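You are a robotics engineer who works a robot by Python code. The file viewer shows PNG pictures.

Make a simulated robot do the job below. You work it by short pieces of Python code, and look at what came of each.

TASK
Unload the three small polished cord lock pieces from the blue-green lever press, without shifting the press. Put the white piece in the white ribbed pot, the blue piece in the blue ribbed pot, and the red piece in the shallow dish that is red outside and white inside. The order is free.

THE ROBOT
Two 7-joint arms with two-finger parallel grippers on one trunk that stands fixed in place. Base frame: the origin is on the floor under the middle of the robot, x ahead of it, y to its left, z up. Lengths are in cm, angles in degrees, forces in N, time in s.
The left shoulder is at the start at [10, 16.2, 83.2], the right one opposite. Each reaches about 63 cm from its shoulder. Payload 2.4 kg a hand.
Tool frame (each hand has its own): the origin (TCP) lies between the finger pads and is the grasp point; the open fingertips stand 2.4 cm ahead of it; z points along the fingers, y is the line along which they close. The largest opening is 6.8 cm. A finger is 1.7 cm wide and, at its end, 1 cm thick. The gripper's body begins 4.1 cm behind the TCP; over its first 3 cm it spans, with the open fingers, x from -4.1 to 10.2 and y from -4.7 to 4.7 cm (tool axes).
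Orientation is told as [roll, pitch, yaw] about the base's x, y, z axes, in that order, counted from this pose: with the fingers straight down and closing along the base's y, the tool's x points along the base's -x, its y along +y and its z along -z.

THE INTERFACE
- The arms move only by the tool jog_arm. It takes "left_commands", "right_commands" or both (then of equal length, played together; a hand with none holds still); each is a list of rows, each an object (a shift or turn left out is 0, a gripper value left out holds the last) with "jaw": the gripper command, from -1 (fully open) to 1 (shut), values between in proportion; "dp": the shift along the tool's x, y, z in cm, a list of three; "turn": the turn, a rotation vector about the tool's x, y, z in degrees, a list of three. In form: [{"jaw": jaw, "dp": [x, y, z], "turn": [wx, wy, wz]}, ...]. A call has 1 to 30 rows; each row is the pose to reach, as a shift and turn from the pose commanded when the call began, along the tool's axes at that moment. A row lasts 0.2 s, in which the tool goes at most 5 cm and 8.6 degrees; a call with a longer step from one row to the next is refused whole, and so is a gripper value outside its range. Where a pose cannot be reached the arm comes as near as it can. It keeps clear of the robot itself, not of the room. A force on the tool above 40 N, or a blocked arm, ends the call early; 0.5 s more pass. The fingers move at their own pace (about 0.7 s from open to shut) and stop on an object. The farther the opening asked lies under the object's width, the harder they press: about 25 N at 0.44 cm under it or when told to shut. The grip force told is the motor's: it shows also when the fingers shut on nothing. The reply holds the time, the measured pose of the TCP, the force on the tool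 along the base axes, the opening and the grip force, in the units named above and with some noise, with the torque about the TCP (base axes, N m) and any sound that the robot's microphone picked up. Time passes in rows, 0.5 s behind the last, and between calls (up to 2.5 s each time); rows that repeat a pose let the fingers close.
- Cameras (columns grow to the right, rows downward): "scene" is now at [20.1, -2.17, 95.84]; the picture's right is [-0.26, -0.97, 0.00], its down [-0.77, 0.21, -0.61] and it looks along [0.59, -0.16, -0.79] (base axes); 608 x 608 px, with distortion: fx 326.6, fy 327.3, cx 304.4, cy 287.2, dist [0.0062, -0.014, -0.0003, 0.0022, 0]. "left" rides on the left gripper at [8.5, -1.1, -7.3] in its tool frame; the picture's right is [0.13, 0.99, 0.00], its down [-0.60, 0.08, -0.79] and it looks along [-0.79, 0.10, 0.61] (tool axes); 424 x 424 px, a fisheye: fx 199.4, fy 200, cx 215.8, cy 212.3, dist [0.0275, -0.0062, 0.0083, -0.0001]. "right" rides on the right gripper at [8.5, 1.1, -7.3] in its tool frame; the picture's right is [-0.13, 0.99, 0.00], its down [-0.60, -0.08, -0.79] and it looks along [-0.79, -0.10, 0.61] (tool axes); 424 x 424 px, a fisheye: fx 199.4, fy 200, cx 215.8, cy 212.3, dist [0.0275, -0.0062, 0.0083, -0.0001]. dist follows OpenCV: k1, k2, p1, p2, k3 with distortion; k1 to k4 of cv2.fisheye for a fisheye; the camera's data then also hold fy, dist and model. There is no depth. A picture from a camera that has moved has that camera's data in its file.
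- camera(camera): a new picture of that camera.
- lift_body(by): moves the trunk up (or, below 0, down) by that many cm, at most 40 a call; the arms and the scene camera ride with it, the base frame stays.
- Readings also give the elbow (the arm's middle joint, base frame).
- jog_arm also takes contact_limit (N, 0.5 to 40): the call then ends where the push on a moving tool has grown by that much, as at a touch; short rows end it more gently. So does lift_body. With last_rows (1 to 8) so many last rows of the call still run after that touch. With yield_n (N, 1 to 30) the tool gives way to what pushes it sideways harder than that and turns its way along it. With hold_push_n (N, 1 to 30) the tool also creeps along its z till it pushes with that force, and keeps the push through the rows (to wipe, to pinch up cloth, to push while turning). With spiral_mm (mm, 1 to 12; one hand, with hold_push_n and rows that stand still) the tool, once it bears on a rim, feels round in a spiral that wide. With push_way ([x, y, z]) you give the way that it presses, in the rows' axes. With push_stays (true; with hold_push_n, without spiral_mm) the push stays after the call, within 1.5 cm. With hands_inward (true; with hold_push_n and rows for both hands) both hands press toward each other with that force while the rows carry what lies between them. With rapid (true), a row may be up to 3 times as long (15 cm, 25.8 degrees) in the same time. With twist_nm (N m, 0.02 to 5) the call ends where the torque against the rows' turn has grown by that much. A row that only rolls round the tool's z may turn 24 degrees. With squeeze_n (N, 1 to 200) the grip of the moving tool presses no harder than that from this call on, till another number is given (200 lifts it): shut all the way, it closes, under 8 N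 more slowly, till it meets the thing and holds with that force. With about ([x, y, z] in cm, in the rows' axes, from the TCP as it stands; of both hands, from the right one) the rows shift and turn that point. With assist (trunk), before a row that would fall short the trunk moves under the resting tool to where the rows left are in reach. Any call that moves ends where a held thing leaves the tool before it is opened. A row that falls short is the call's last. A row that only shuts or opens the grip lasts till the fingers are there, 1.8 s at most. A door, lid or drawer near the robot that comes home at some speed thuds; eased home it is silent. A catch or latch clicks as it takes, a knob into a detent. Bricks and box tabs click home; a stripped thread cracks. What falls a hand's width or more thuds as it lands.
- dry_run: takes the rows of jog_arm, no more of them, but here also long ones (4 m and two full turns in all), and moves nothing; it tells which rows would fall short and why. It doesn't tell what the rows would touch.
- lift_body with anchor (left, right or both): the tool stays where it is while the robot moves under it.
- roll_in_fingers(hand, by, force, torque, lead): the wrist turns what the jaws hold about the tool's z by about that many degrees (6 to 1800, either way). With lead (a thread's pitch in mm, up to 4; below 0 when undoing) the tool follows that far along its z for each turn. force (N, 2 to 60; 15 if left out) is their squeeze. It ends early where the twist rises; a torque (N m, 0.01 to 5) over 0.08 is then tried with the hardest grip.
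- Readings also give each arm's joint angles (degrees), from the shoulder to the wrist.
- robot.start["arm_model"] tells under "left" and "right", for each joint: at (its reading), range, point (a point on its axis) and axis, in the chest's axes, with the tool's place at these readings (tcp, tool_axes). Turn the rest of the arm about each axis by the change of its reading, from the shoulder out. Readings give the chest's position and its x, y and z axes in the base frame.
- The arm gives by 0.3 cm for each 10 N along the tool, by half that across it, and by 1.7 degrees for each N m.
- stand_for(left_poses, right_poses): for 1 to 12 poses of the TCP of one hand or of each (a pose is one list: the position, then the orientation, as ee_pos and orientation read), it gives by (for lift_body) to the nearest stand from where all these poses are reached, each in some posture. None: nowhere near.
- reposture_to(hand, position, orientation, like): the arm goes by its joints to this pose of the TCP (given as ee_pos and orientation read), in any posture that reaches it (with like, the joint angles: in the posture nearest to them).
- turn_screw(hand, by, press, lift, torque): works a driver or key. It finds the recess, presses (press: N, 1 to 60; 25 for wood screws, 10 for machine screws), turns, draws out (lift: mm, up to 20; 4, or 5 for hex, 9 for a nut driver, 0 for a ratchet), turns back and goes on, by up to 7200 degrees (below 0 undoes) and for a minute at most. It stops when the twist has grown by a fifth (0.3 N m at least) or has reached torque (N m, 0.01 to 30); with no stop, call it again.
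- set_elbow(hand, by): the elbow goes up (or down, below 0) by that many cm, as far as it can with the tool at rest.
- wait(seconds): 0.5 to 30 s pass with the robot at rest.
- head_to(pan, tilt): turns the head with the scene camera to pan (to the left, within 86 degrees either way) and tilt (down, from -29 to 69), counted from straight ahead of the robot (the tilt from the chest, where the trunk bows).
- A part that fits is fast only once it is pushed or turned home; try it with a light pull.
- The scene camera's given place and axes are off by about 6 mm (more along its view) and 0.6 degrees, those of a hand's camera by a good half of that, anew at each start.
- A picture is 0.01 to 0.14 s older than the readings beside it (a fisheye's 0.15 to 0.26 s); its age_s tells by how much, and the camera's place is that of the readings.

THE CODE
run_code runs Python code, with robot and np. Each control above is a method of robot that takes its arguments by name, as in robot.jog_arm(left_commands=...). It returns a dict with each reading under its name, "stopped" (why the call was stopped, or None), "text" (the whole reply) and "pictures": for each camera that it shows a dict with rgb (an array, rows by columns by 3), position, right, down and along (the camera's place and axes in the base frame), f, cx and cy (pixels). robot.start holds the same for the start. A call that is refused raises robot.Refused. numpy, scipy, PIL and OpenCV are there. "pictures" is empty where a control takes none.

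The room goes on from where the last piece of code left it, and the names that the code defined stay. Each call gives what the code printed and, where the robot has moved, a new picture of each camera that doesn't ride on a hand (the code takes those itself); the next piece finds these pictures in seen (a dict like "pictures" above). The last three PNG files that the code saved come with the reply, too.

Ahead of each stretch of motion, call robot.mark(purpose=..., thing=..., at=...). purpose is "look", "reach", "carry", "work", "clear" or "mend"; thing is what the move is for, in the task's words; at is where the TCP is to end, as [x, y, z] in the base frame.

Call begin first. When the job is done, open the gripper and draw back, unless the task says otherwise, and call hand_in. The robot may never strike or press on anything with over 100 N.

Request:
begin()

```text
The code runs in /workdir/runs/start0.
t: 0.0
left_ee_pos: [32.57, 3.57, 85.94]
left_orientation: [0.0, 0.0, 0.2]
left_wrist_force: [-0.3, 0.5, 0.3]
left_wrist_torque: [0.0, 0.01, 0.01]
left_finger_gap: 6.8
left_grip_force: 0.0
left_joint angles: [130.9, 23.2, -66.2, 105.6, 120.3, -113.4, 93.3]
left_elbow: [30.87, 23.35, 92.66]
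right_ee_pos: [32.87, -23.57, 84.96]
right_orientation: [-0.1, 0.1, 0.0]
right_wrist_force: [0.2, 0.9, 0.5]
right_wrist_torque: [0.0, 0.02, 0.0]
right_finger_gap: 6.81
right_grip_force: 0.1
right_joint angles: [13.4, 125.3, 32.0, 112.2, -48.4, 95.7, -143.5]
right_elbow: [13.36, -34.75, 98.03]
trunk travel left (down, up): [-5.1, 79.9]
chest position: [8.64, -0.12, 83.74]
chest axes: [[0.9432, 0.0008, -0.3321], [-0.0004, 1.0, 0.0012], [0.3321, -0.001, 0.9432]]
head pan, tilt: [-15.2, 52.1]
at 0 s; pictures: scene
```

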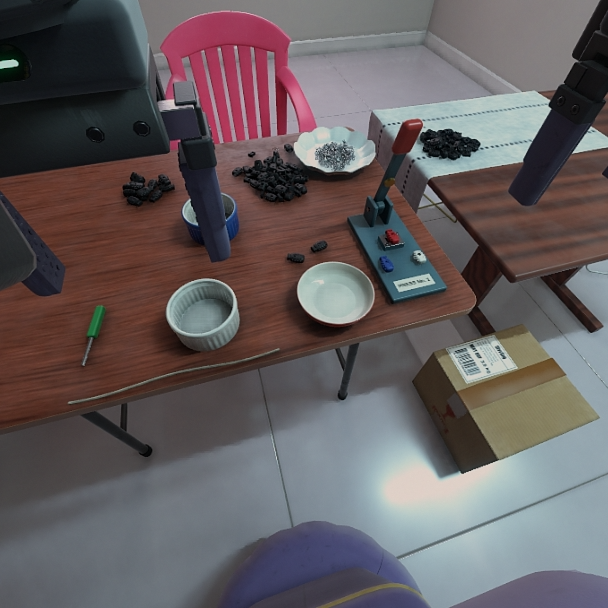

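```python
from PIL import Image
import cv2, json
print({k:(v if k not in('pictures',) else None) for k,v in robot.start.items()})
P={}
for c in ['scene','left','right']:
    r=robot.camera(camera=c)
    p=r['pictures'][c]; P[c]=p
    print(c,{k:v for k,v in p.items() if k!='rgb'})
im=Image.fromarray(P['scene']['rgb'])
im.crop((280,100,480,340)).resize((1000,1200),Image.BICUBIC).save('a.png')
Image.fromarray(P['left']['rgb']).resize((848,848),Image.BICUBIC).save('b.png')
Image.fromarray(P['right']['rgb']).resize((848,848),Image.BICUBIC).save('c.png')
```

```text
{'stopped': None, 'text': 't: 0.0\nleft_ee_pos: [32.57, 3.57, 85.94]\nleft_orientation: [0.0, 0.0, 0.2]\nleft_wrist_force: [-0.3, 0.5, 0.3]\nleft_wrist_torque: [0.0, 0.01, 0.01]\nleft_finger_gap: 6.8\nleft_grip_force: 0.0\nleft_joint angles: [130.9, 23.2, -66.2, 105.6, 120.3, -113.4, 93.3]\nleft_elbow: [30.87, 23.35, 92.66]\nright_ee_pos: [32.87, -23.57, 84.96]\nright_orientation: [-0.1, 0.1, 0.0]\nright_wrist_force: [0.2, 0.9, 0.5]\nright_wrist_torque: [0.0, 0.02, 0.0]\nright_finger_gap: 6.81\nright_grip_force: 0.1\nright_joint angles: [13.4, 125.3, 32.0, 112.2, -48.4, 95.7, -143.5]\nright_elbow: [13.36, -34.75, 98.03]\ntrunk travel left (down, up): [-5.1, 79.9]\nchest position: [8.64, -0.12, 83.74]\nchest axes: [[0.9432, 0.0008, -0.3321], [-0.0004, 1.0, 0.0012], [0.3321, -0.001, 0.9432]]\nhead pan, tilt: [-15.2, 52.1]', 't': 0.0, 'left_ee_pos': [32.57, 3.57, 85.94], 'left_orientation': [0.0, 0.0, 0.2], 'left_wrist_force': [-0.3, 0.5, 0.3], 'left_wrist_torque': [0.0, 0.01, 0.01], 'left_finger_gap': 6.8, 'left_grip_force': 0.0, 'left_joint angles': [130.9, 23.2, -66.2, 105.6, 120.3, -113.4, 93.3], 'left_elbow': [30.87, 23.35, 92.66], 'right_ee_pos': [32.87, -23.57, 84.96], 'right_orientation': [-0.1, 0.1, 0.0], 'right_wrist_force':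 [0.2, 0.9, 0.5], 'right_wrist_torque': [0.0, 0.02, 0.0], 'right_finger_gap': 6.81, 'right_grip_force': 0.1, 'right_joint angles': [13.4, 125.3, 32.0, 112.2, -48.4, 95.7, -143.5], 'right_elbow': [13.36, -34.75, 98.03], 'trunk travel left (down, up)': [-5.1, 79.9], 'chest position': [8.64, -0.12, 83.74], 'chest axes': [[0.9432, 0.0008, -0.3321], [-0.0004, 1.0, 0.0012], [0.3321, -0.001, 0.9432]], 'head pan, tilt': [-15.2, 52.1], 'pictures': None, 'arm_model': {'left': {'at': [130.94, 23.17, -66.18, 105.61, 120.27, -113.43, 93.32], 'range': [[-66.0, 170.0], [-23.0, 147.0], [-147.0, 147.0], [2.0, 144.0], [-164.0, 164.0], [-115.0, 115.0], [-172.0, 172.0]], 'point': [[1.51, 10.21, -0.09], [1.51, 16.32, -0.1], [6.47, 19.15, 4.25], [18.05, 23.55, 15.82], [18.51, 17.48, 20.27], [15.77, 3.73, 25.65], [17.62, 3.72, 20.48]], 'axis': [[-0.0004, -1.0, 0.0011], [-0.6598, 0.0011, 0.7514], [-0.691, -0.3939, -0.6061], [0.7229, -0.3722, -0.5822], [0.1823, 0.9154, -0.3589], [-0.94, 0.0552, -0.3366], [-0.337, 0.002, 0.9415]], 'slides': [False, False, False, False, False, False, False], 'tcp': [21.37, 3.7, 10.03], 'tool_axes': [[-0.9415, -0.0026, -0.337], [-0.0018, 1.0, -0.0027], [0.337, -0.002, -0.9415]]}, 'right': {'at': [13.36, 125.33, 32.01, 112.2, -48.35, 95.7, -143.52], 'range': [[-66.0, 170.0], [-23.0, 147.0], [-147.0, 147.0], [2.0, 144.0], [-164.0, 164.0], [-115.0, 115.0], [-172.0, 172.0]], 'point': [[1.5, -10.01, -0.07], [1.5, -16.12, -0.06], [0.51, -21.97, 3.98], [0.1, -34.82, 15.02], [5.57, -32.31, 19.56], [16.38, -23.42, 25.0], [18.23, -23.43, 19.82]], 'axis': [[-0.0004, -1.0, 0.0011], [-0.9715, 0.0001, -0.2369], [-0.1373, -0.8152, 0.5627], [-0.6787, 0.4912, 0.546], [0.7199, 0.5922, 0.362], [-0.5597, 0.8038, -0.2018], [0.3369, -0.0017, -0.9415]], 'slides': [False, False, False, False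, False, False, False], 'tcp': [21.97, -23.44, 9.37], 'tool_axes': [[-0.9415, -0.0005, -0.3369], [0.0001, 1.0, -0.0018], [0.3369, -0.0017, -0.9415]]}}}
scene {'position': array([20.1 , -2.17, 95.84]), 'right': array([-2.620e-01, -9.651e-01,  4.000e-04]), 'down': array([-0.7654,  0.2076, -0.6092]), 'along': array([ 0.5878, -0.1599, -0.793 ]), 'f': 326.6, 'cx': 304.4, 'cy': 287.2, 'fy': 327.3, 'dist': array([ 0.0062, -0.014 , -0.0003,  0.0022,  0.    ]), 'model': 'radial', 'age_s': 0.03}
left {'position': array([24.05,  2.46, 93.29]), 'right': array([-1.324e-01,  9.912e-01,  6.000e-04]), 'down': array([0.6047, 0.0803, 0.7924]), 'along': array([ 0.7854,  0.1053, -0.61  ]), 'f': 199.4, 'cx': 215.8, 'cy': 212.3, 'fy': 200.0, 'dist': array([ 0.0275, -0.0062,  0.0083, -0.0001]), 'model': 'fisheye', 'age_s': 0.256}
right {'position': array([ 24.58, -22.46,  92.33]), 'right': array([1.277e-01, 9.918e-01, 8.000e-04]), 'down': array([ 0.6058, -0.0786,  0.7918]), 'along': array([ 0.7854, -0.1006, -0.6108]), 'f': 199.4, 'cx': 215.8, 'cy': 212.3, 'fy': 200.0, 'dist': array([ 0.0275, -0.0062,  0.0083, -0.0001]), 'model': 'fisheye', 'age_s': 0.197}
at 0 s; pictures: a.png, b.png, c.png
```

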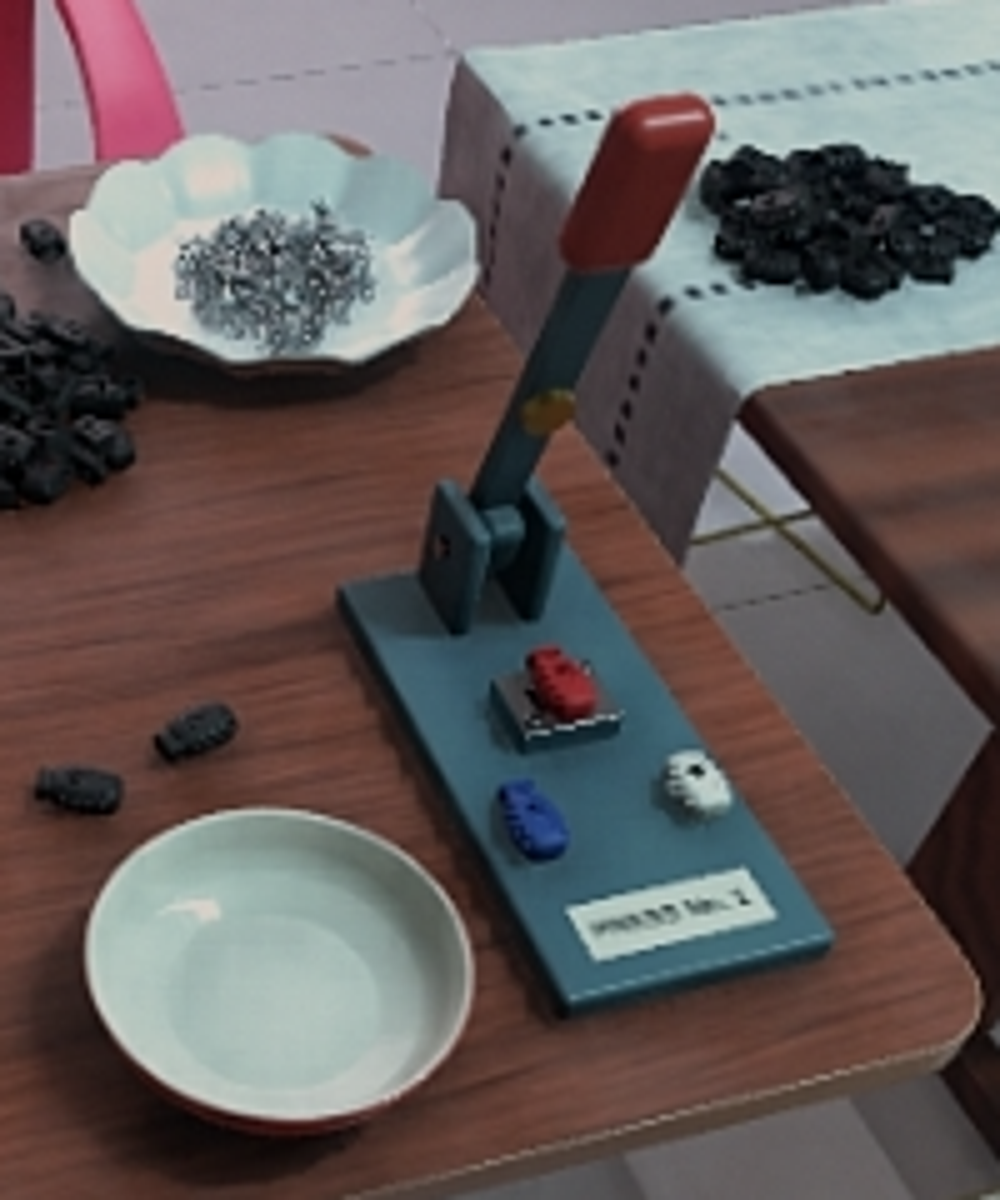

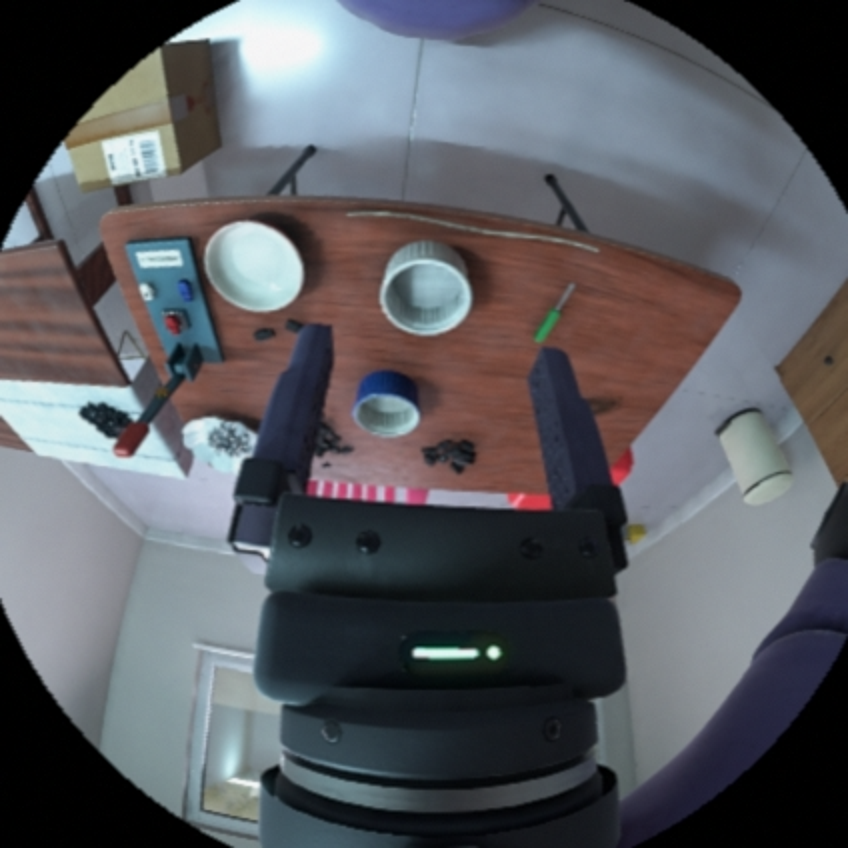

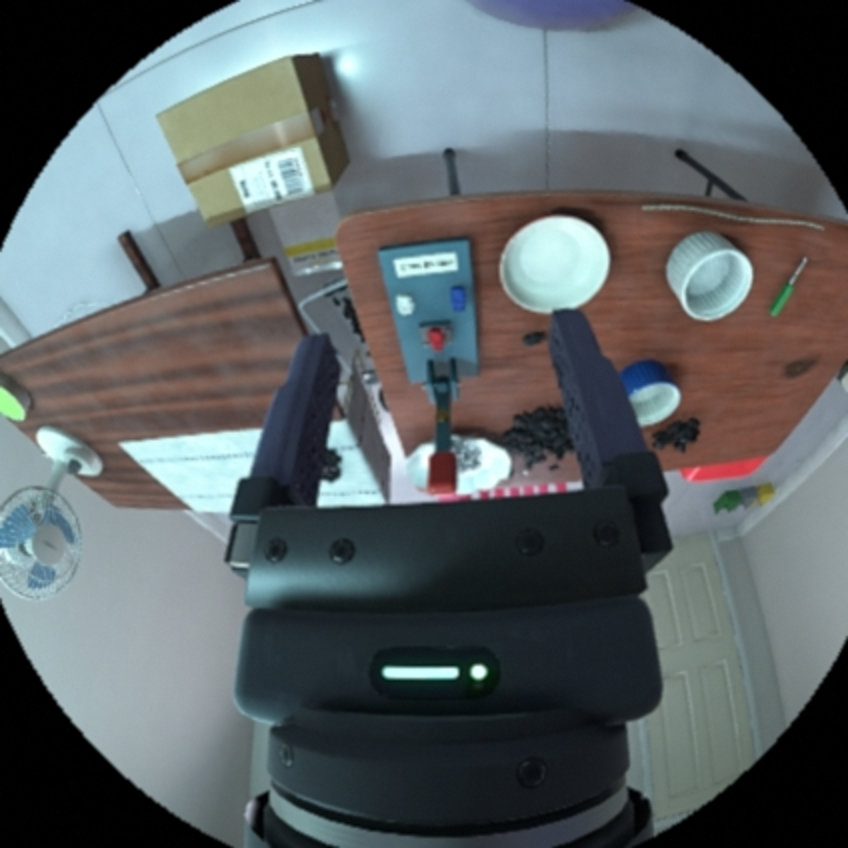

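```python
from scipy.spatial.transform import Rotation as Rot
from PIL import ImageDraw
def K(p): return np.array([[p['f'],0,p['cx']],[0,p['fy'],p['cy']],[0,0,1.]])
def Rc(p): return np.array([p['right'],p['down'],p['along']]).T
def ray(p,uv):
    a=np.array(uv,float).reshape(1,1,2)
    if p['model']=='fisheye':
        x=(uv[0]-p['cx'])/p['f']; y=(uv[1]-p['cy'])/p['fy']
        td=np.hypot(x,y); k=p['dist']; t=td
        for i in range(30):
            t=td/(1+k[0]*t**2+k[1]*t**4+k[2]*t**6+k[3]*t**8)
        d=np.array([x/td*np.sin(t),y/td*np.sin(t),np.cos(t)])
    else:
        n=cv2.undistortPoints(a,K(p),p['dist']).ravel(); d=np.array([n[0],n[1],1.])
    d=Rc(p)@d
    return np.array(p['position'],float),d/np.linalg.norm(d)
def proj(p,X):
    X=np.atleast_2d(np.array(X,float))
    c=(X-p['position'])@Rc(p)
    if p['model']=='fisheye':
        r=np.hypot(c[:,0],c[:,1]); t=np.arctan2(r,c[:,2]); k=p['dist']
        td=t*(1+k[0]*t**2+k[1]*t**4+k[2]*t**6+k[3]*t**8)
        return np.stack([p['cx']+p['f']*td*c[:,0]/r,p['cy']+p['fy']*td*c[:,1]/r],1)
    return cv2.projectPoints(c.reshape(-1,1,3),np.zeros(3),np.zeros(3),K(p),p['dist'])[0].reshape(-1,2)
def tri(obs):
    A=np.zeros((3,3));b=np.zeros(3)
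    rs=[ray(p,uv) for p,uv in obs]
    for o,d in rs:
        M=np.eye(3)-np.outer(d,d);A+=M;b+=M@o
    X=np.linalg.solve(A,b)
    return X.round(2),[round(float(np.linalg.norm(np.cross(X-o,d))),2) for o,d in rs]
def onz(p,uv,z):
    o,d=ray(p,uv); return (o+d*(z-o[2])/d[2]).round(2)
def crop(p,box,s,name,grid=10,pts=None):
    im=Image.fromarray(p['rgb']).crop(box); im=im.resize((im.width*s,im.height*s),Image.BICUBIC)
    d=ImageDraw.Draw(im)
    if grid:
        for u in range((box[0]//grid+1)*grid,box[2],grid):
            x=(u-box[0]+.5)*s; d.line([(x,0),(x,8)],fill='yellow'); d.text((x-8,10),str(u),fill='yellow')
            for v in range((box[1]//grid+1)*grid,box[3],grid):
                y=(v-box[1]+.5)*s; d.ellipse([x-1,y-1,x+1,y+1],fill='yellow')
        for v in range((box[1]//grid+1)*grid,box[3],grid):
            y=(v-box[1]+.5)*s; d.line([(0,y),(8,y)],fill='yellow'); d.text((10,y-5),str(v),fill='yellow')
    if pts is not None:
        for u,v in pts:
            x=(u-box[0]+.5)*s;y=(v-box[1]+.5)*s; d.ellipse([x-2,y-2,x+2,y+2],fill='magenta')
    im.save(name)
crop(P['scene'],(335,190,455,310),8,'a.png')
crop(P['left'],(45,110,165,230),8,'b.png')
crop(P['right'],(160,110,280,230),8,'c.png')
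```

```text
at 0 s; pictures: a.png, b.png, c.png
```

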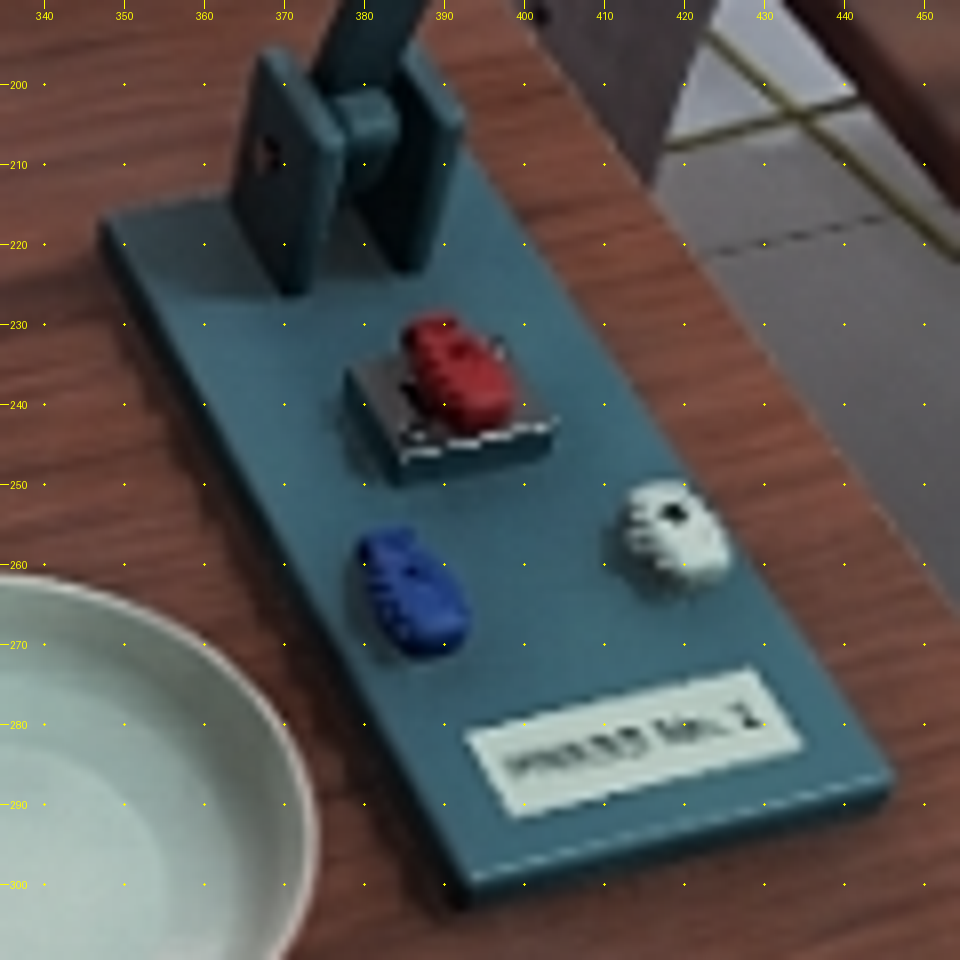

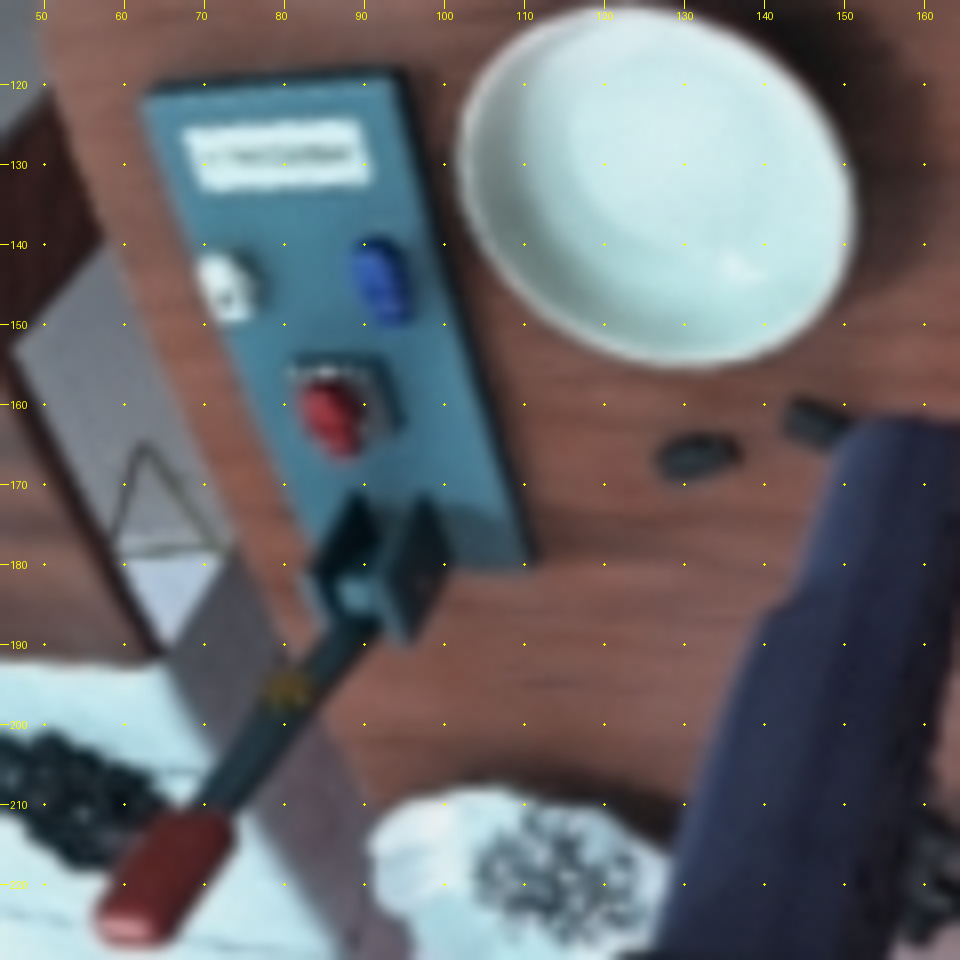

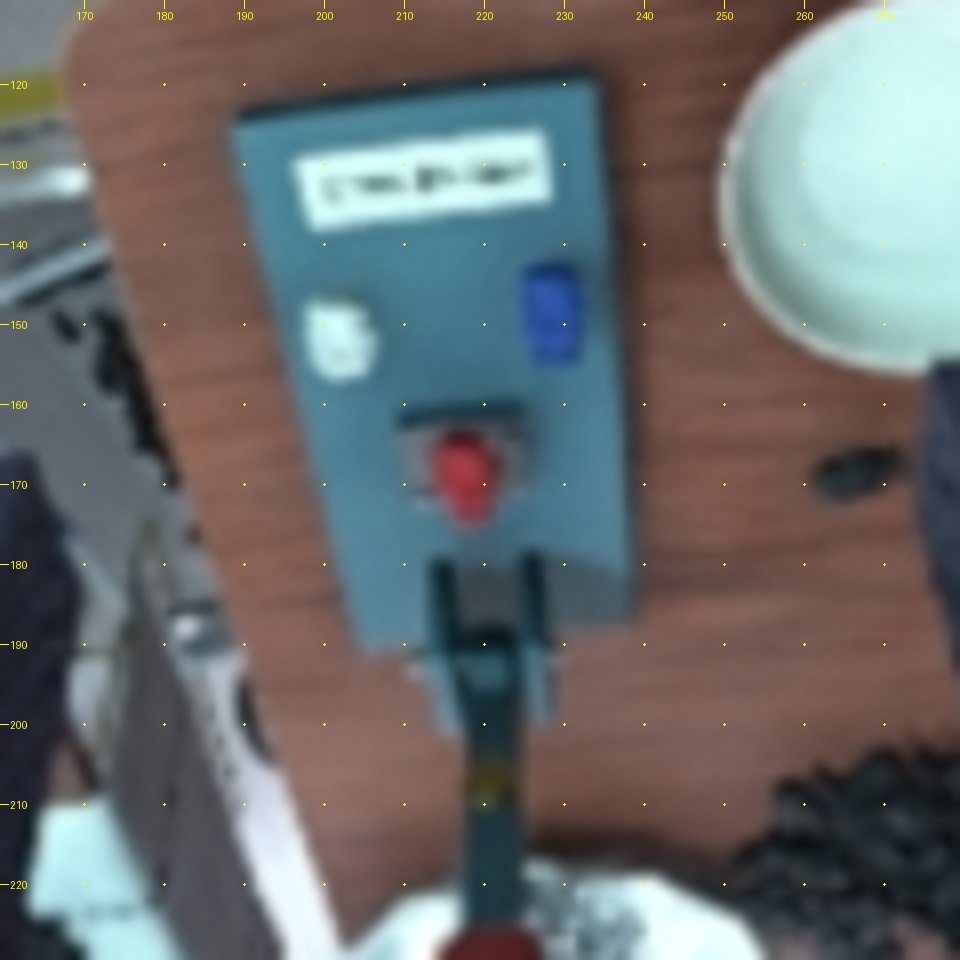

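```python
S,L,R=P['scene'],P['left'],P['right']
pts={
'lab_nl':[(398.6,291.7),(89.3,124.3),(227.4,125.7)],
'lab_nr':[(434.9,283),(67.2,125.5),(196,129.3)],
'lab_fl':[(392.5,281),(91,132.4),(228.5,134.7)],
'lab_fr':[(428.5,272.7),(69.8,133.6),(198.3,138.4)],
'pl_nl':[(393,299.6),(93.3,119.2),(234.3,119.6)],
'pl_nr':[(446,286.3),(62.3,121.3),(188.3,124.8)],
'pl_fl':[(347.3,217),(110.3,180.5),(238.7,187.3)],
'red':[(392,235.5),(85.6,161.5),(217.7,168.8)],
'blue':[(386.3,263.3),(92,144.5),(228.5,148.8)],
'white':[(419.3,256),(72.5,145.3),(202,151.6)],
'brass':[(389.6,182),(80.3,195.5),(220.5,207)],
'handle':[(414,122),(60.5,225),(221,244)],
'cheek_l_top_near':[(375.5,207),(92.5,183),(226.8,191)],
'cheek_l_bot_near':[(371,226.2),(97.5,171.8),(226,178.7)],
'blk':[(319.3,246),(131.5,166.3),(266.5,168.8)],
}
for k,v in pts.items():
    print(k,tri(list(zip([S,L,R],v))),'LR',tri(list(zip([L,R],v[1:]))))
crop(S,(150,180,390,360),4,'a.png',20)
crop(L,(90,100,250,230),6,'b.png')
crop(R,(240,95,400,225),6,'c.png')
```

```text
lab_nl (array([ 43.55, -22.57,  57.36]), [0.63, 0.33, 0.45]) LR (array([ 43.59, -22.57,  56.69]), [0.18, 0.18])
lab_nr (array([ 43.62, -28.69,  57.23]), [0.64, 0.24, 0.48]) LR (array([ 43.58, -28.81,  56.65]), [0.17, 0.17])
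lab_fl (array([ 45.53, -22.53,  57.49]), [0.6, 0.28, 0.46]) LR (array([ 45.56, -22.54,  56.9 ]), [0.19, 0.19])
lab_fr (array([ 45.7 , -28.64,  57.32]), [0.58, 0.23, 0.46]) LR (array([ 45.71, -28.73,  56.76]), [0.19, 0.19])
pl_nl (array([ 42.31, -21.14,  57.5 ]), [0.67, 0.33, 0.48]) LR (array([ 42.31, -21.13,  56.83]), [0.18, 0.18])
pl_nr (array([ 42.59, -30.01,  57.02]), [0.78, 0.33, 0.57]) LR (array([ 42.55, -30.2 ,  56.25]), [0.2, 0.2])
pl_fl (array([ 60.86, -21.2 ,  57.26]), [0.7, 0.31, 0.39]) LR (array([ 60.76, -21.25,  56.87]), [0.04, 0.04])
red (array([ 52.96, -25.59,  58.92]), [0.72, 0.3, 0.47]) LR (array([ 52.97, -25.65,  58.35]), [0.12, 0.12])
blue (array([ 48.55, -22.82,  58.01]), [0.63, 0.28, 0.42]) LR (array([ 48.57, -22.84,  57.45]), [0.12, 0.12])
white (array([ 48.5 , -28.32,  58.15]), [0.62, 0.22, 0.47]) LR (array([ 48.5 , -28.41,  57.63]), [0.17, 0.17])
brass (array([ 57.73, -25.68,  65.69]), [0.63, 0.29, 0.37]) LR (array([ 57.8 , -25.69,  65.25]), [0.07, 0.07])
handle (array([ 55.71, -25.58,  75.61]), [0.69, 0.43, 0.27]) LR (array([ 55.91, -25.54,  75.15]), [0.04, 0.04])
cheek_l_top_near (array([ 57.74, -24.16,  61.28]), [0.65, 0.28, 0.46]) LR (array([ 57.88, -24.16,  60.73]), [0.16, 0.16])
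cheek_l_bot_near (array([ 57.49, -24.14,  57.43]), [0.62, 0.19, 0.46]) LR (array([ 57.49, -24.17,  56.99]), [0.15, 0.15])
blk (array([ 55.81, -14.37,  56.84]), [0.67, 0.31, 0.4]) LR (array([ 55.86, -14.31,  56.3 ]), [0.08, 0.08])
at 0 s; pictures: a.png, b.png, c.png
```

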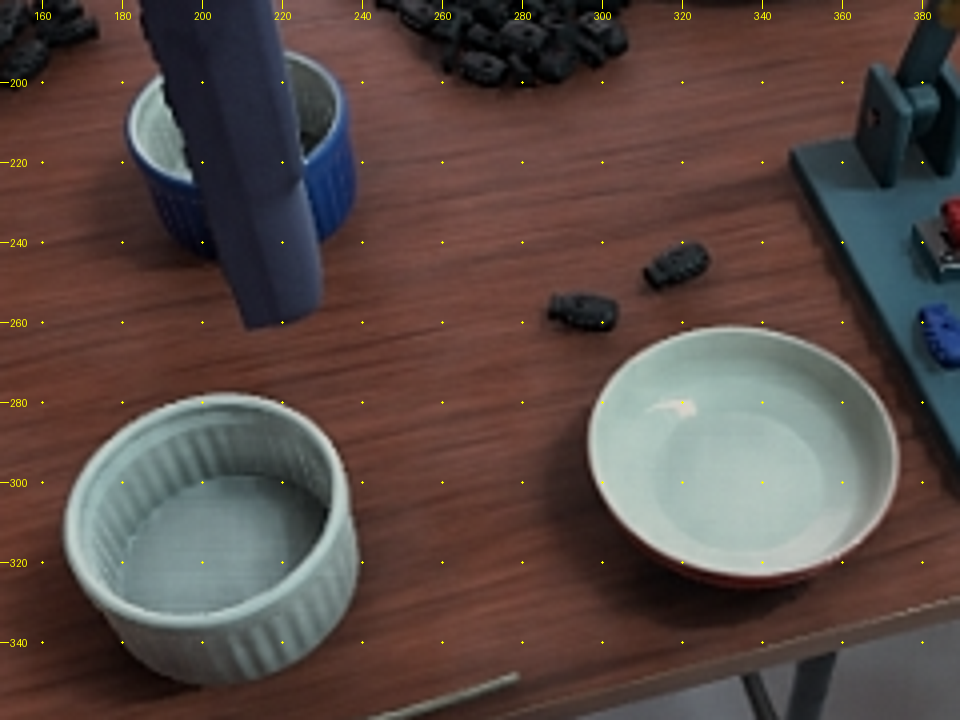

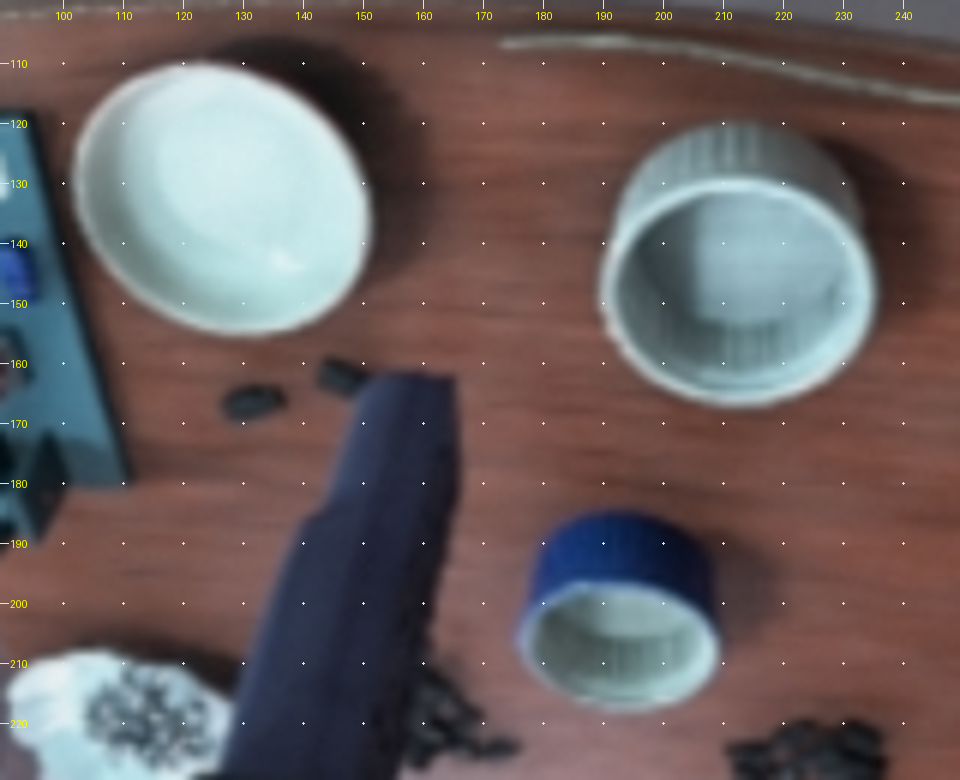

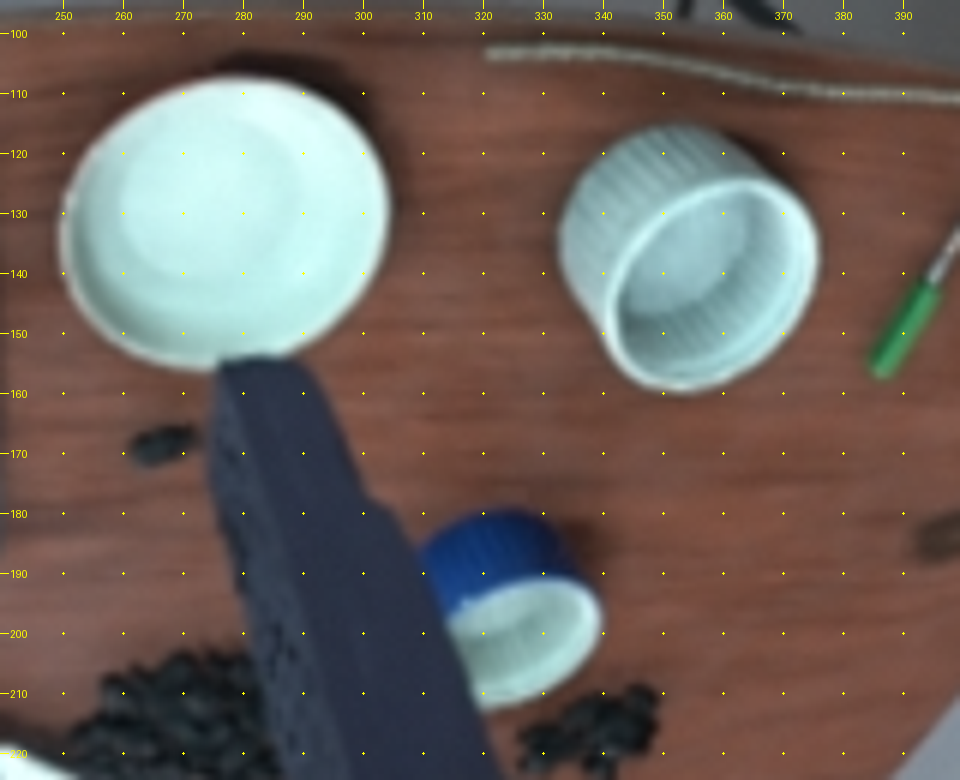

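```python
from scipy.optimize import least_squares
def px(box,s,l): return [(box[0]+x/s-.5,box[1]+y/s-.5) for x,y in l]
bS,bL,bR=(150,180),(90,100),(240,95)
rims={
'dish':[(L,px(bL,6,[(73,180),(110,96),(200,62),(310,103),(372,212),(335,305),(240,337),(120,282)])),
        (R,px(bR,6,[(59,232),(112,125),(240,75),(345,111),(390,205),(350,312),(195,370),(95,322)])),
        (S,px(bS,4,[(588,440),(635,358),(735,326),(845,364),(899,455),(860,543),(757,579),(632,533)]))],
'white':[(L,px(bL,6,[(600,295),(640,212),(735,178),(835,213),(876,295),(835,376),(737,408),(640,373)])),
        (R,px(bR,6,[(603,315),(645,226),(740,177),(800,205),(820,260),(775,352),(680,393),(622,368)])),
        (S,px(bS,4,[(65,525),(115,435),(225,393),(315,425),(350,495),(300,588),(185,629),(95,598)]))],
'blue':[(L,px(bL,6,[(519,640),(550,594),(610,582),(685,602),(720,652),(690,698),(630,711),(555,690)])),
        (R,px(bR,6,[(470,602),(545,576),(590,592),(602,620),(565,680),(485,709)])),
        (S,px(bS,4,[(125,125),(150,82),(300,52),(338,78),(348,108),(322,155),(185,186),(140,165)]))]}
for k,o in rims.items():
    for sel in (o[:2],o):
        def f(q):
            return [np.hypot(*(ray(p,uv)[0]+ray(p,uv)[1]*(q[2]-p['position'][2])/ray(p,uv)[1][2])[:2]-q[:2])-q[3] for p,l in sel for uv in l]
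        s=least_squares(f,[50,0,60,5]); print(k,s.x.round(2),np.std(s.fun).round(2))
print('cord end',tri([(L,(173,106.7)),(R,(320.5,103.3))]), tri([(S,(279,349)),(L,(173,106.7)),(R,(320.5,103.3))]))
for z in (55.5,56,56.5,57):
    print(z,'white floor far edge',onz(L,(212,153),z),'outer near bottom',onz(L,(212,119.7),z),'blue floor far',onz(L,(194,205.3),z),'near bottom',onz(L,(192.5,184.5),z))
crop(S,(360,105,440,215),8,'a.png')
crop(R,(190,170,260,260),10,'c.png')
```

```text
dish [ 44.85 -13.04  58.95   5.5 ] 0.19
dish [ 44.83 -13.16  59.46   5.44] 0.38
white [45.99  4.8  60.79  4.54] 0.21
white [45.99  4.55 61.12  4.51] 0.31
blue [ 20.12 -10.16  92.98  13.33] 0.04
blue [65.02  1.74 60.87  4.55] 0.46
cord end (array([39.68, -3.7 , 56.14]), [0.3, 0.3]) (array([39.7 , -3.89, 56.59]), [0.46, 0.27, 0.49])
55.5 white floor far edge [50.84  5.19 55.5 ] outer near bottom [42.44  4.16 55.5 ] blue floor far [70.18  2.09 55.5 ] near bottom [61.57  1.26 55.5 ]
56 white floor far edge [50.49  5.15 56.  ] outer near bottom [42.2   4.14 56.  ] blue floor far [69.57  2.09 56.  ] near bottom [61.07  1.27 56.  ]
56.5 white floor far edge [50.13  5.11 56.5 ] outer near bottom [41.95  4.12 56.5 ] blue floor far [68.96  2.1  56.5 ] near bottom [60.57  1.29 56.5 ]
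57 white floor far edge [49.78  5.08 57.  ] outer near bottom [41.71  4.1  57.  ] blue floor far [68.35  2.1  57.  ] near bottom [60.08  1.3  57.  ]
at 0 s; pictures: a.png, c.png
```

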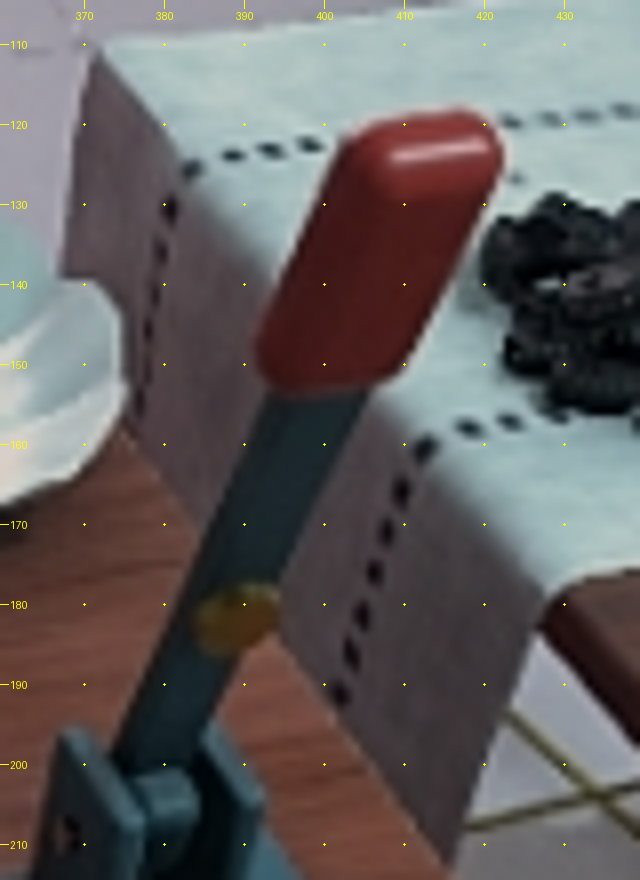

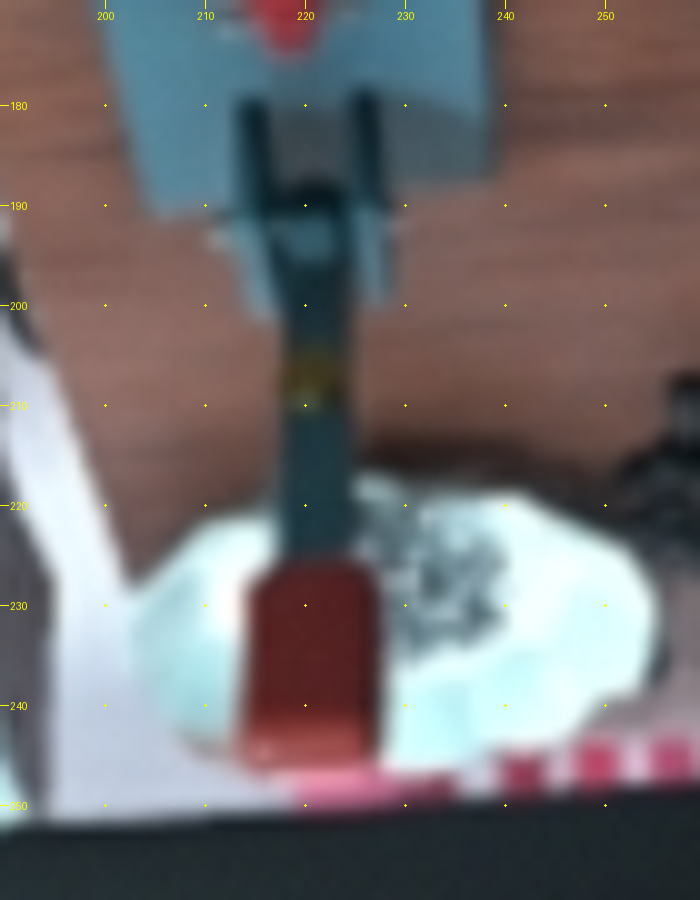

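```python
R0=np.diag([-1.,1,-1])
def Rm(o): return Rot.from_euler('xyz',o,degrees=True).as_matrix()@R0
def Om(M): return Rot.from_matrix(M@R0).as_euler('xyz',degrees=True)
def f(q):
    o=rims['blue'][:2]
    return [np.hypot(*(onz_(p,uv,q[2]))[:2]-q[:2])-q[3] for p,l in o for uv in l]
def onz_(p,uv,z):
    o,d=ray(p,uv); return (o+d*(z-o[2])/d[2])
s=least_squares(f,[65,2,60.5,4.5]);print(s.x,np.std(s.fun))
for hand,yaw in (('right',18),('left',-15)):
  for zt in (57.3,59.5):
    for tilt in (0,10,20,25,30,35,40,45):
        M=Rm([0,-tilt,yaw]); tcp=np.array([65.2,1.9,zt])-1.8*M[:,2]
        r=robot.stand_for(**{hand+'_poses':[list(map(float,tcp))+[0,-tilt,yaw]]})
        print(hand,zt,tilt,r['text'])
```

```text
[64.82612049  1.87613734 60.71756189  4.48381439] 0.12229432286903733
right 57.3 0 by: None
right 57.3 10 by: None
right 57.3 20 by: None
right 57.3 25 by: None
right 57.3 30 by: None
right 57.3 35 by: None
right 57.3 40 by: None
right 57.3 45 by: None
right 59.5 0 by: None
right 59.5 10 by: None
right 59.5 20 by: None
right 59.5 25 by: None
right 59.5 30 by: None
right 59.5 35 by: None
right 59.5 40 by: None
right 59.5 45 by: None
left 57.3 0 by: None
left 57.3 10 by: None
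left 57.3 20 by: None
left 57.3 25 by: None
left 57.3 30 by: None
left 57.3 35 by: None
left 57.3 40 by: None
left 57.3 45 by: None
left 59.5 0 by: None
left 59.5 10 by: None
left 59.5 20 by: None
left 59.5 25 by: None
left 59.5 30 by: None
left 59.5 35 by: None
left 59.5 40 by: None
left 59.5 45 by: None
at 0 s; pictures: scene
```

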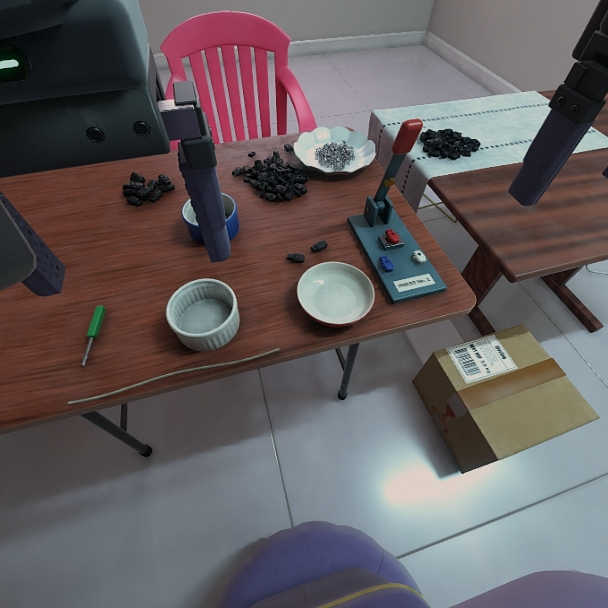

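```python
ST={h:(np.array(robot.start[h+'_ee_pos']),Rm(robot.start[h+'_orientation'])) for h in('left','right')}
def row(p0,M0,p,M,jaw=None):
    d={'dp':[float(x) for x in M0.T@(np.array(p)-p0)],'turn':[float(x) for x in Rot.from_matrix(M0.T@M).as_rotvec(degrees=True)]}
    if jaw is not None: d['jaw']=float(jaw)
    return d
for name,pos,o in (('white',[48.2,-28.4,59.4],[0,-10,0]),('white',[48,-28.4,59.4],[0,-20,0]),('red',[52,-25.6,60.2],[0,-25,0]),('dish',[44.5,-13,59],[0,-20,0]),('wpot',[45.5,4.8,59.3],[0,-15,25]),('bpot',[63,1.3,60],[0,-40,18]),('bpot',[63,1.3,63],[0,-55,18])):
    print(name,robot.stand_for(right_poses=[pos+o])['text'])
    r=robot.dry_run(right_commands=[row(*ST['right'],pos,Rm(o))]); print(r['text'])
print(r.keys())
```

```text
white by: 0.0
every row is in reach
white by: 0.0
every row is in reach
red by: 0.0
every row is in reach
dish by: 0.0
every row is in reach
wpot by: 0.0
right hand would fall short: row 1 (row 1: joint 1, 2 at its end (1 is at the shoulder); short by 13.9 cm and 10.0 degrees; another posture of the arm reaches the last pose; with assist the robot looks for a place from which the rows are in reach)
bpot by: None
right hand would fall short: row 1 (row 1: joint 1, 2 at its end (1 is at the shoulder); short by 16.9 cm and 16.0 degrees; another posture of the arm reaches the last pose; with assist the robot looks for a place from which the rows are in reach)
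bpot by: 0.0
right hand would fall short: row 1 (row 1: joint 1, 2 at its end (1 is at the shoulder); short by 13.3 cm and 17.0 degrees; another posture of the arm reaches the last pose; with assist the robot looks for a place from which the rows are in reach)
dict_keys(['stopped', 'text', 'right hand would fall short', 'pictures'])
at 0 s; pictures: scene
```

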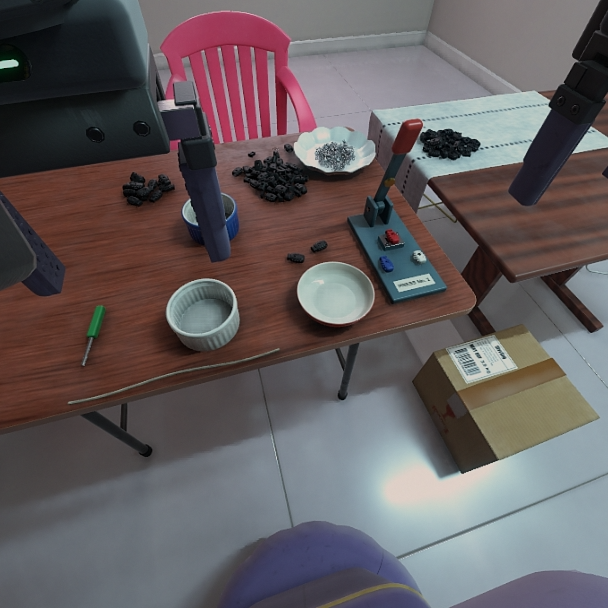

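```python
AM=robot.start['arm_model']
CH=(np.array(robot.start['chest position']),np.array(robot.start['chest axes']).T)
def fk(h,q,ch=None,allp=False):
    ch=ch or CH
    m=AM[h]; Rr=np.eye(3); t=np.zeros(3); ps=[];ax=[]
    for i in range(7):
        a=np.array(m['axis'][i]);a=a/np.linalg.norm(a);p=np.array(m['point'][i])
        ps.append(ch[0]+ch[1]@(Rr@p+t)); ax.append(ch[1]@Rr@a)
        Ri=cv2.Rodrigues(a*np.radians(q[i]-m['at'][i]))[0]
        t=t+Rr@(p-Ri@p); Rr=Rr@Ri
    p=ch[0]+ch[1]@(Rr@np.array(m['tcp'])+t); M=ch[1]@Rr@np.array(m['tool_axes']).T
    return (p,M,np.array(ps),np.array(ax)) if allp else (p,M)
for h in('left','right'):
    o=fk(h,robot.start[h+'_joint angles'],allp=True);print(o[0].round(2),o[1].round(3),o[2].round(1))
import time
t0=time.time()
for h,y,yaw in (('right',1.3,18),('left',2.3,-15)):
  for z,tilt in ((50,30),(59,20),(59,30),(59,40),(59,50),(62,30),(62,40),(62,50),(75,30),(90,30),(110,30)):
    lo,hi=45,80;best=None
    for i in range(7):
        x=(lo+hi)/2
        r=robot.stand_for(**{h+'_poses':[[x,y,z,0,-tilt,yaw]]})
        if r['by'] is None: hi=x
        else: lo=x;best=r['by']
    M=Rm([0,-tilt,yaw]);w=np.array([lo,y,z])-16.6*M[:,2]
    sh=fk(h,AM[h]['at'],allp=True)[2][1]
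    print(h,z,tilt,round(lo,1),best,'wrist dist',np.linalg.norm(w-sh).round(1))
print(time.time()-t0)
```

```text
[32.13  3.59 86.09] [[-1.    -0.003  0.004]
 [-0.003  1.    -0.001]
 [-0.004 -0.001 -1.   ]] [[ 10.   10.1  83.2]
 [ 10.   16.2  83.2]
 [ 16.1  19.   85.6]
 [ 30.9  23.4  92.7]
 [ 32.8  17.4  96.7]
 [ 32.1   3.6 102.7]
 [ 32.1   3.6  97.2]]
[ 32.49 -23.57  85.26] [[-1.    -0.     0.006]
 [-0.     1.    -0.001]
 [-0.006 -0.001 -1.   ]] [[ 10.  -10.1  83.2]
 [ 10.  -16.2  83.2]
 [ 10.4 -22.1  87.3]
 [ 13.7 -35.   97.8]
 [ 20.4 -32.5 100.3]
 [ 32.4 -23.6 101.9]
 [ 32.4 -23.6  96.4]]
right 50 30 54.6 0.0 wrist dist 43.8
right 59 20 55.4 0.0 wrist dist 43.8
right 59 30 57.9 0.0 wrist dist 43.7
right 59 40 60.0 0.0 wrist dist 43.8
right 59 50 61.4 0.0 wrist dist 43.7
right 62 30 58.4 0.0 wrist dist 43.7
right 62 40 60.6 0.0 wrist dist 43.7
right 62 50 62.5 0.0 wrist dist 43.9
right 75 30 58.7 0.0 wrist dist 43.8
right 90 30 55.1 10.0 wrist dist 45.3
right 110 30 52.1 40.0 wrist dist 55.6
left 50 30 55.9 0.0 wrist dist 43.9
left 59 20 56.5 0.0 wrist dist 43.7
left 59 30 58.9 0.0 wrist dist 43.7
left 59 40 61.1 0.0 wrist dist 43.8
left 59 50 62.5 0.0 wrist dist 43.7
left 62 30 59.8 0.0 wrist dist 43.9
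left 62 40 62.0 0.0 wrist dist 43.9
left 62 50 63.6 0.0 wrist dist 43.9
left 75 30 59.8 0.0 wrist dist 43.8
left 90 30 56.5 10.0 wrist dist 45.5
left 110 30 53.5 40.0 wrist dist 55.6
18.86030340194702
at 0 s; pictures: scene
```

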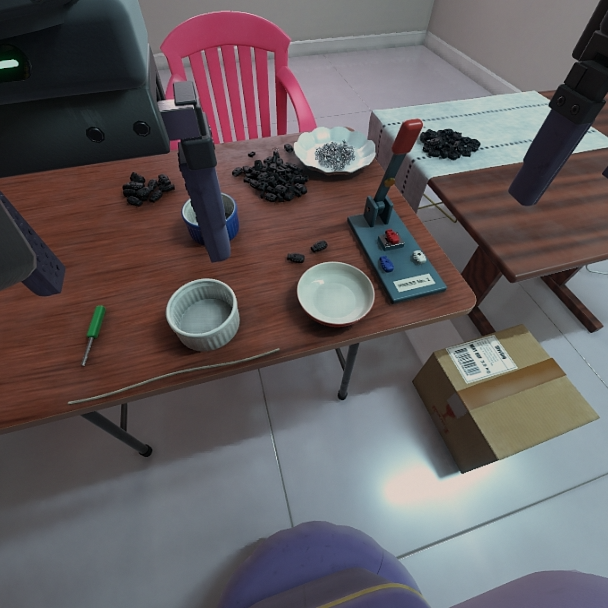

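```python
for q4 in (2,10,20,30,40,50):
    q=list(AM['right']['at']);q[3]=q4
    ps=fk('right',q,allp=True)[2];print(q4,np.linalg.norm(ps[5]-ps[1]).round(2))
for h,y in(('right',-20),('left',10)):
  for x in (56,58,60,61,62,63,64,66,70):
    pos=[x,y,60];o=[0,-30,0]
    w=np.array(pos)-16.6*Rm(o)[:,2];sh=fk(h,AM[h]['at'],allp=True)[2][1]
    print(h,x,np.linalg.norm(w-sh).round(1),robot.dry_run(**{h+'_commands':[row(*ST[h],pos,Rm(o))]})['text'])
```

```text
2 46.09
10 46.29
20 46.22
30 45.8
40 45.03
50 43.91
right 56 38.9 every row is in reach
right 58 40.8 every row is in reach
right 60 42.7 right hand would fall short: row 1 (row 1: joint 1, 2 at its end (1 is at the shoulder); short by 1.6 cm and 1.0 degrees; another posture of the arm reaches the last pose; with assist the robot looks for a place from which the rows are in reach)
right 61 43.7 right hand would fall short: row 1 (row 1: joint 1, 2 at its end (1 is at the shoulder); short by 2.7 cm and 2.0 degrees; another posture of the arm reaches the last pose; with assist the robot looks for a place from which the rows are in reach)
right 62 44.7 right hand would fall short: row 1 (row 1: joint 1, 2 at its end (1 is at the shoulder); short by 3.8 cm and 3.0 degrees; another posture of the arm reaches the last pose; with assist the robot looks for a place from which the rows are in reach)
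right 63 45.7 right hand would fall short: row 1 (row 1: joint 1, 2 at its end (1 is at the shoulder); short by 5.0 cm and 4.0 degrees; another posture of the arm reaches the last pose; with assist the robot looks for a place from which the rows are in reach)
right 64 46.6 right hand would fall short: row 1 (row 1: joint 1, 2 at its end (1 is at the shoulder); short by 6.2 cm and 4.0 degrees; the last pose is in reach with the trunk moved by -5.0 cm; with assist the robot looks for a place from which the rows are in reach)
right 66 48.6 right hand would fall short: row 1 (row 1: joint 1, 2 at its end (1 is at the shoulder); short by 8.6 cm and 6.0 degrees; no clear posture reaches the last pose from here; with assist the robot looks for a place from which the rows are in reach)
right 70 52.5 right hand would fall short: row 1 (row 1: joint 1, 2 at its end (1 is at the shoulder); short by 13.6 cm and 9.0 degrees; no clear posture reaches the last pose from here; with assist the robot looks for a place from which the rows are in reach)
left 56 39.2 every row is in reach
left 58 41.1 every row is in reach
left 60 43.0 every row is in reach
left 61 44.0 every row is in reach
left 62 45.0 every row is in reach
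left 63 46.0 every row is in reach
left 64 46.9 left hand would fall short: row 1 (row 1: the arm is stretched; short by 0.8 cm and 1.0 degrees; the last pose is in reach with the trunk moved by -5.0 cm; with assist the robot looks for a place from which the rows are in reach)
left 66 48.9 left hand would fall short: row 1 (row 1: the arm is stretched; short by 3.6 cm and 3.0 degrees; no clear posture reaches the last pose from here; with assist the robot looks for a place from which the rows are in reach)
left 70 52.8 left hand would fall short: row 1 (row 1: the arm is stretched; short by 9.2 cm and 6.0 degrees; no clear posture reaches the last pose from here; with assist the robot looks for a place from which the rows are in reach)
at 0 s; pictures: scene
```

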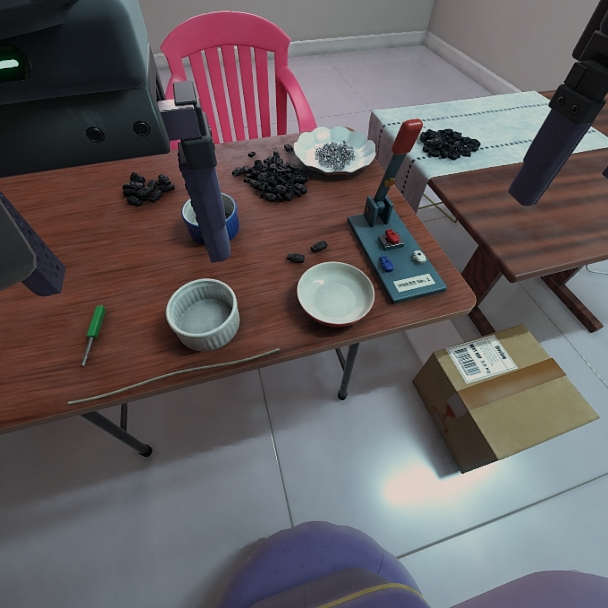

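```python
t0=time.time()
fr=[]
for z in (35,48,60):
    M=Rm([0,-30,0]);sh=fk('left',AM['left']['at'],allp=True)[2][1]
    wz=z+16.6*np.cos(np.radians(30))
    x0=sh[0]+np.sqrt(46.3**2-(wz-sh[2])**2)+8.3
    lo,hi=x0,x0+8
    for i in range(5):
        x=(lo+hi)/2
        t=robot.dry_run(left_commands=[row(*ST['left'],[x,16.2,z],M)])['text']
        if 'trunk moved by' in t or 'every row' in t: lo=x
        else: hi=x
    fr.append((lo-8.3,wz));print(z,lo,hi,x0,t)
s=least_squares(lambda q:[np.hypot(a-q[0],b-q[1])-46.3 for a,b in fr],[10,78]);print(s.x,s.fun,time.time()-t0)
```

```text
35 56.23008609317641 56.48008609317641 49.98008609317641 left hand would fall short: row 1 (row 1: the arm is stretched; short by 5.4 cm and 3.0 degrees; the last pose is in reach with the trunk moved by -5.0 cm; with assist the robot looks for a place from which the rows are in reach)
48 63.445480989630894 63.695480989630894 59.695480989630894 left hand would fall short: row 1 (row 1: the arm is stretched; short by 4.5 cm and 3.0 degrees; the last pose is in reach with the trunk moved by -5.0 cm; with assist the robot looks for a place from which the rows are in reach)
60 66.03288239673584 66.28288239673584 63.78288239673584 left hand would fall short: row 1 (row 1: the arm is stretched; short by 3.1 cm and 2.0 degrees; the last pose is in reach with the trunk moved by -5.0 cm; with assist the robot looks for a place from which the rows are in reach)
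[11.57929204 78.05158518] [-0.00023575  0.00049795 -0.00028434] 8.628999471664429
at 0 s; pictures: scene
```

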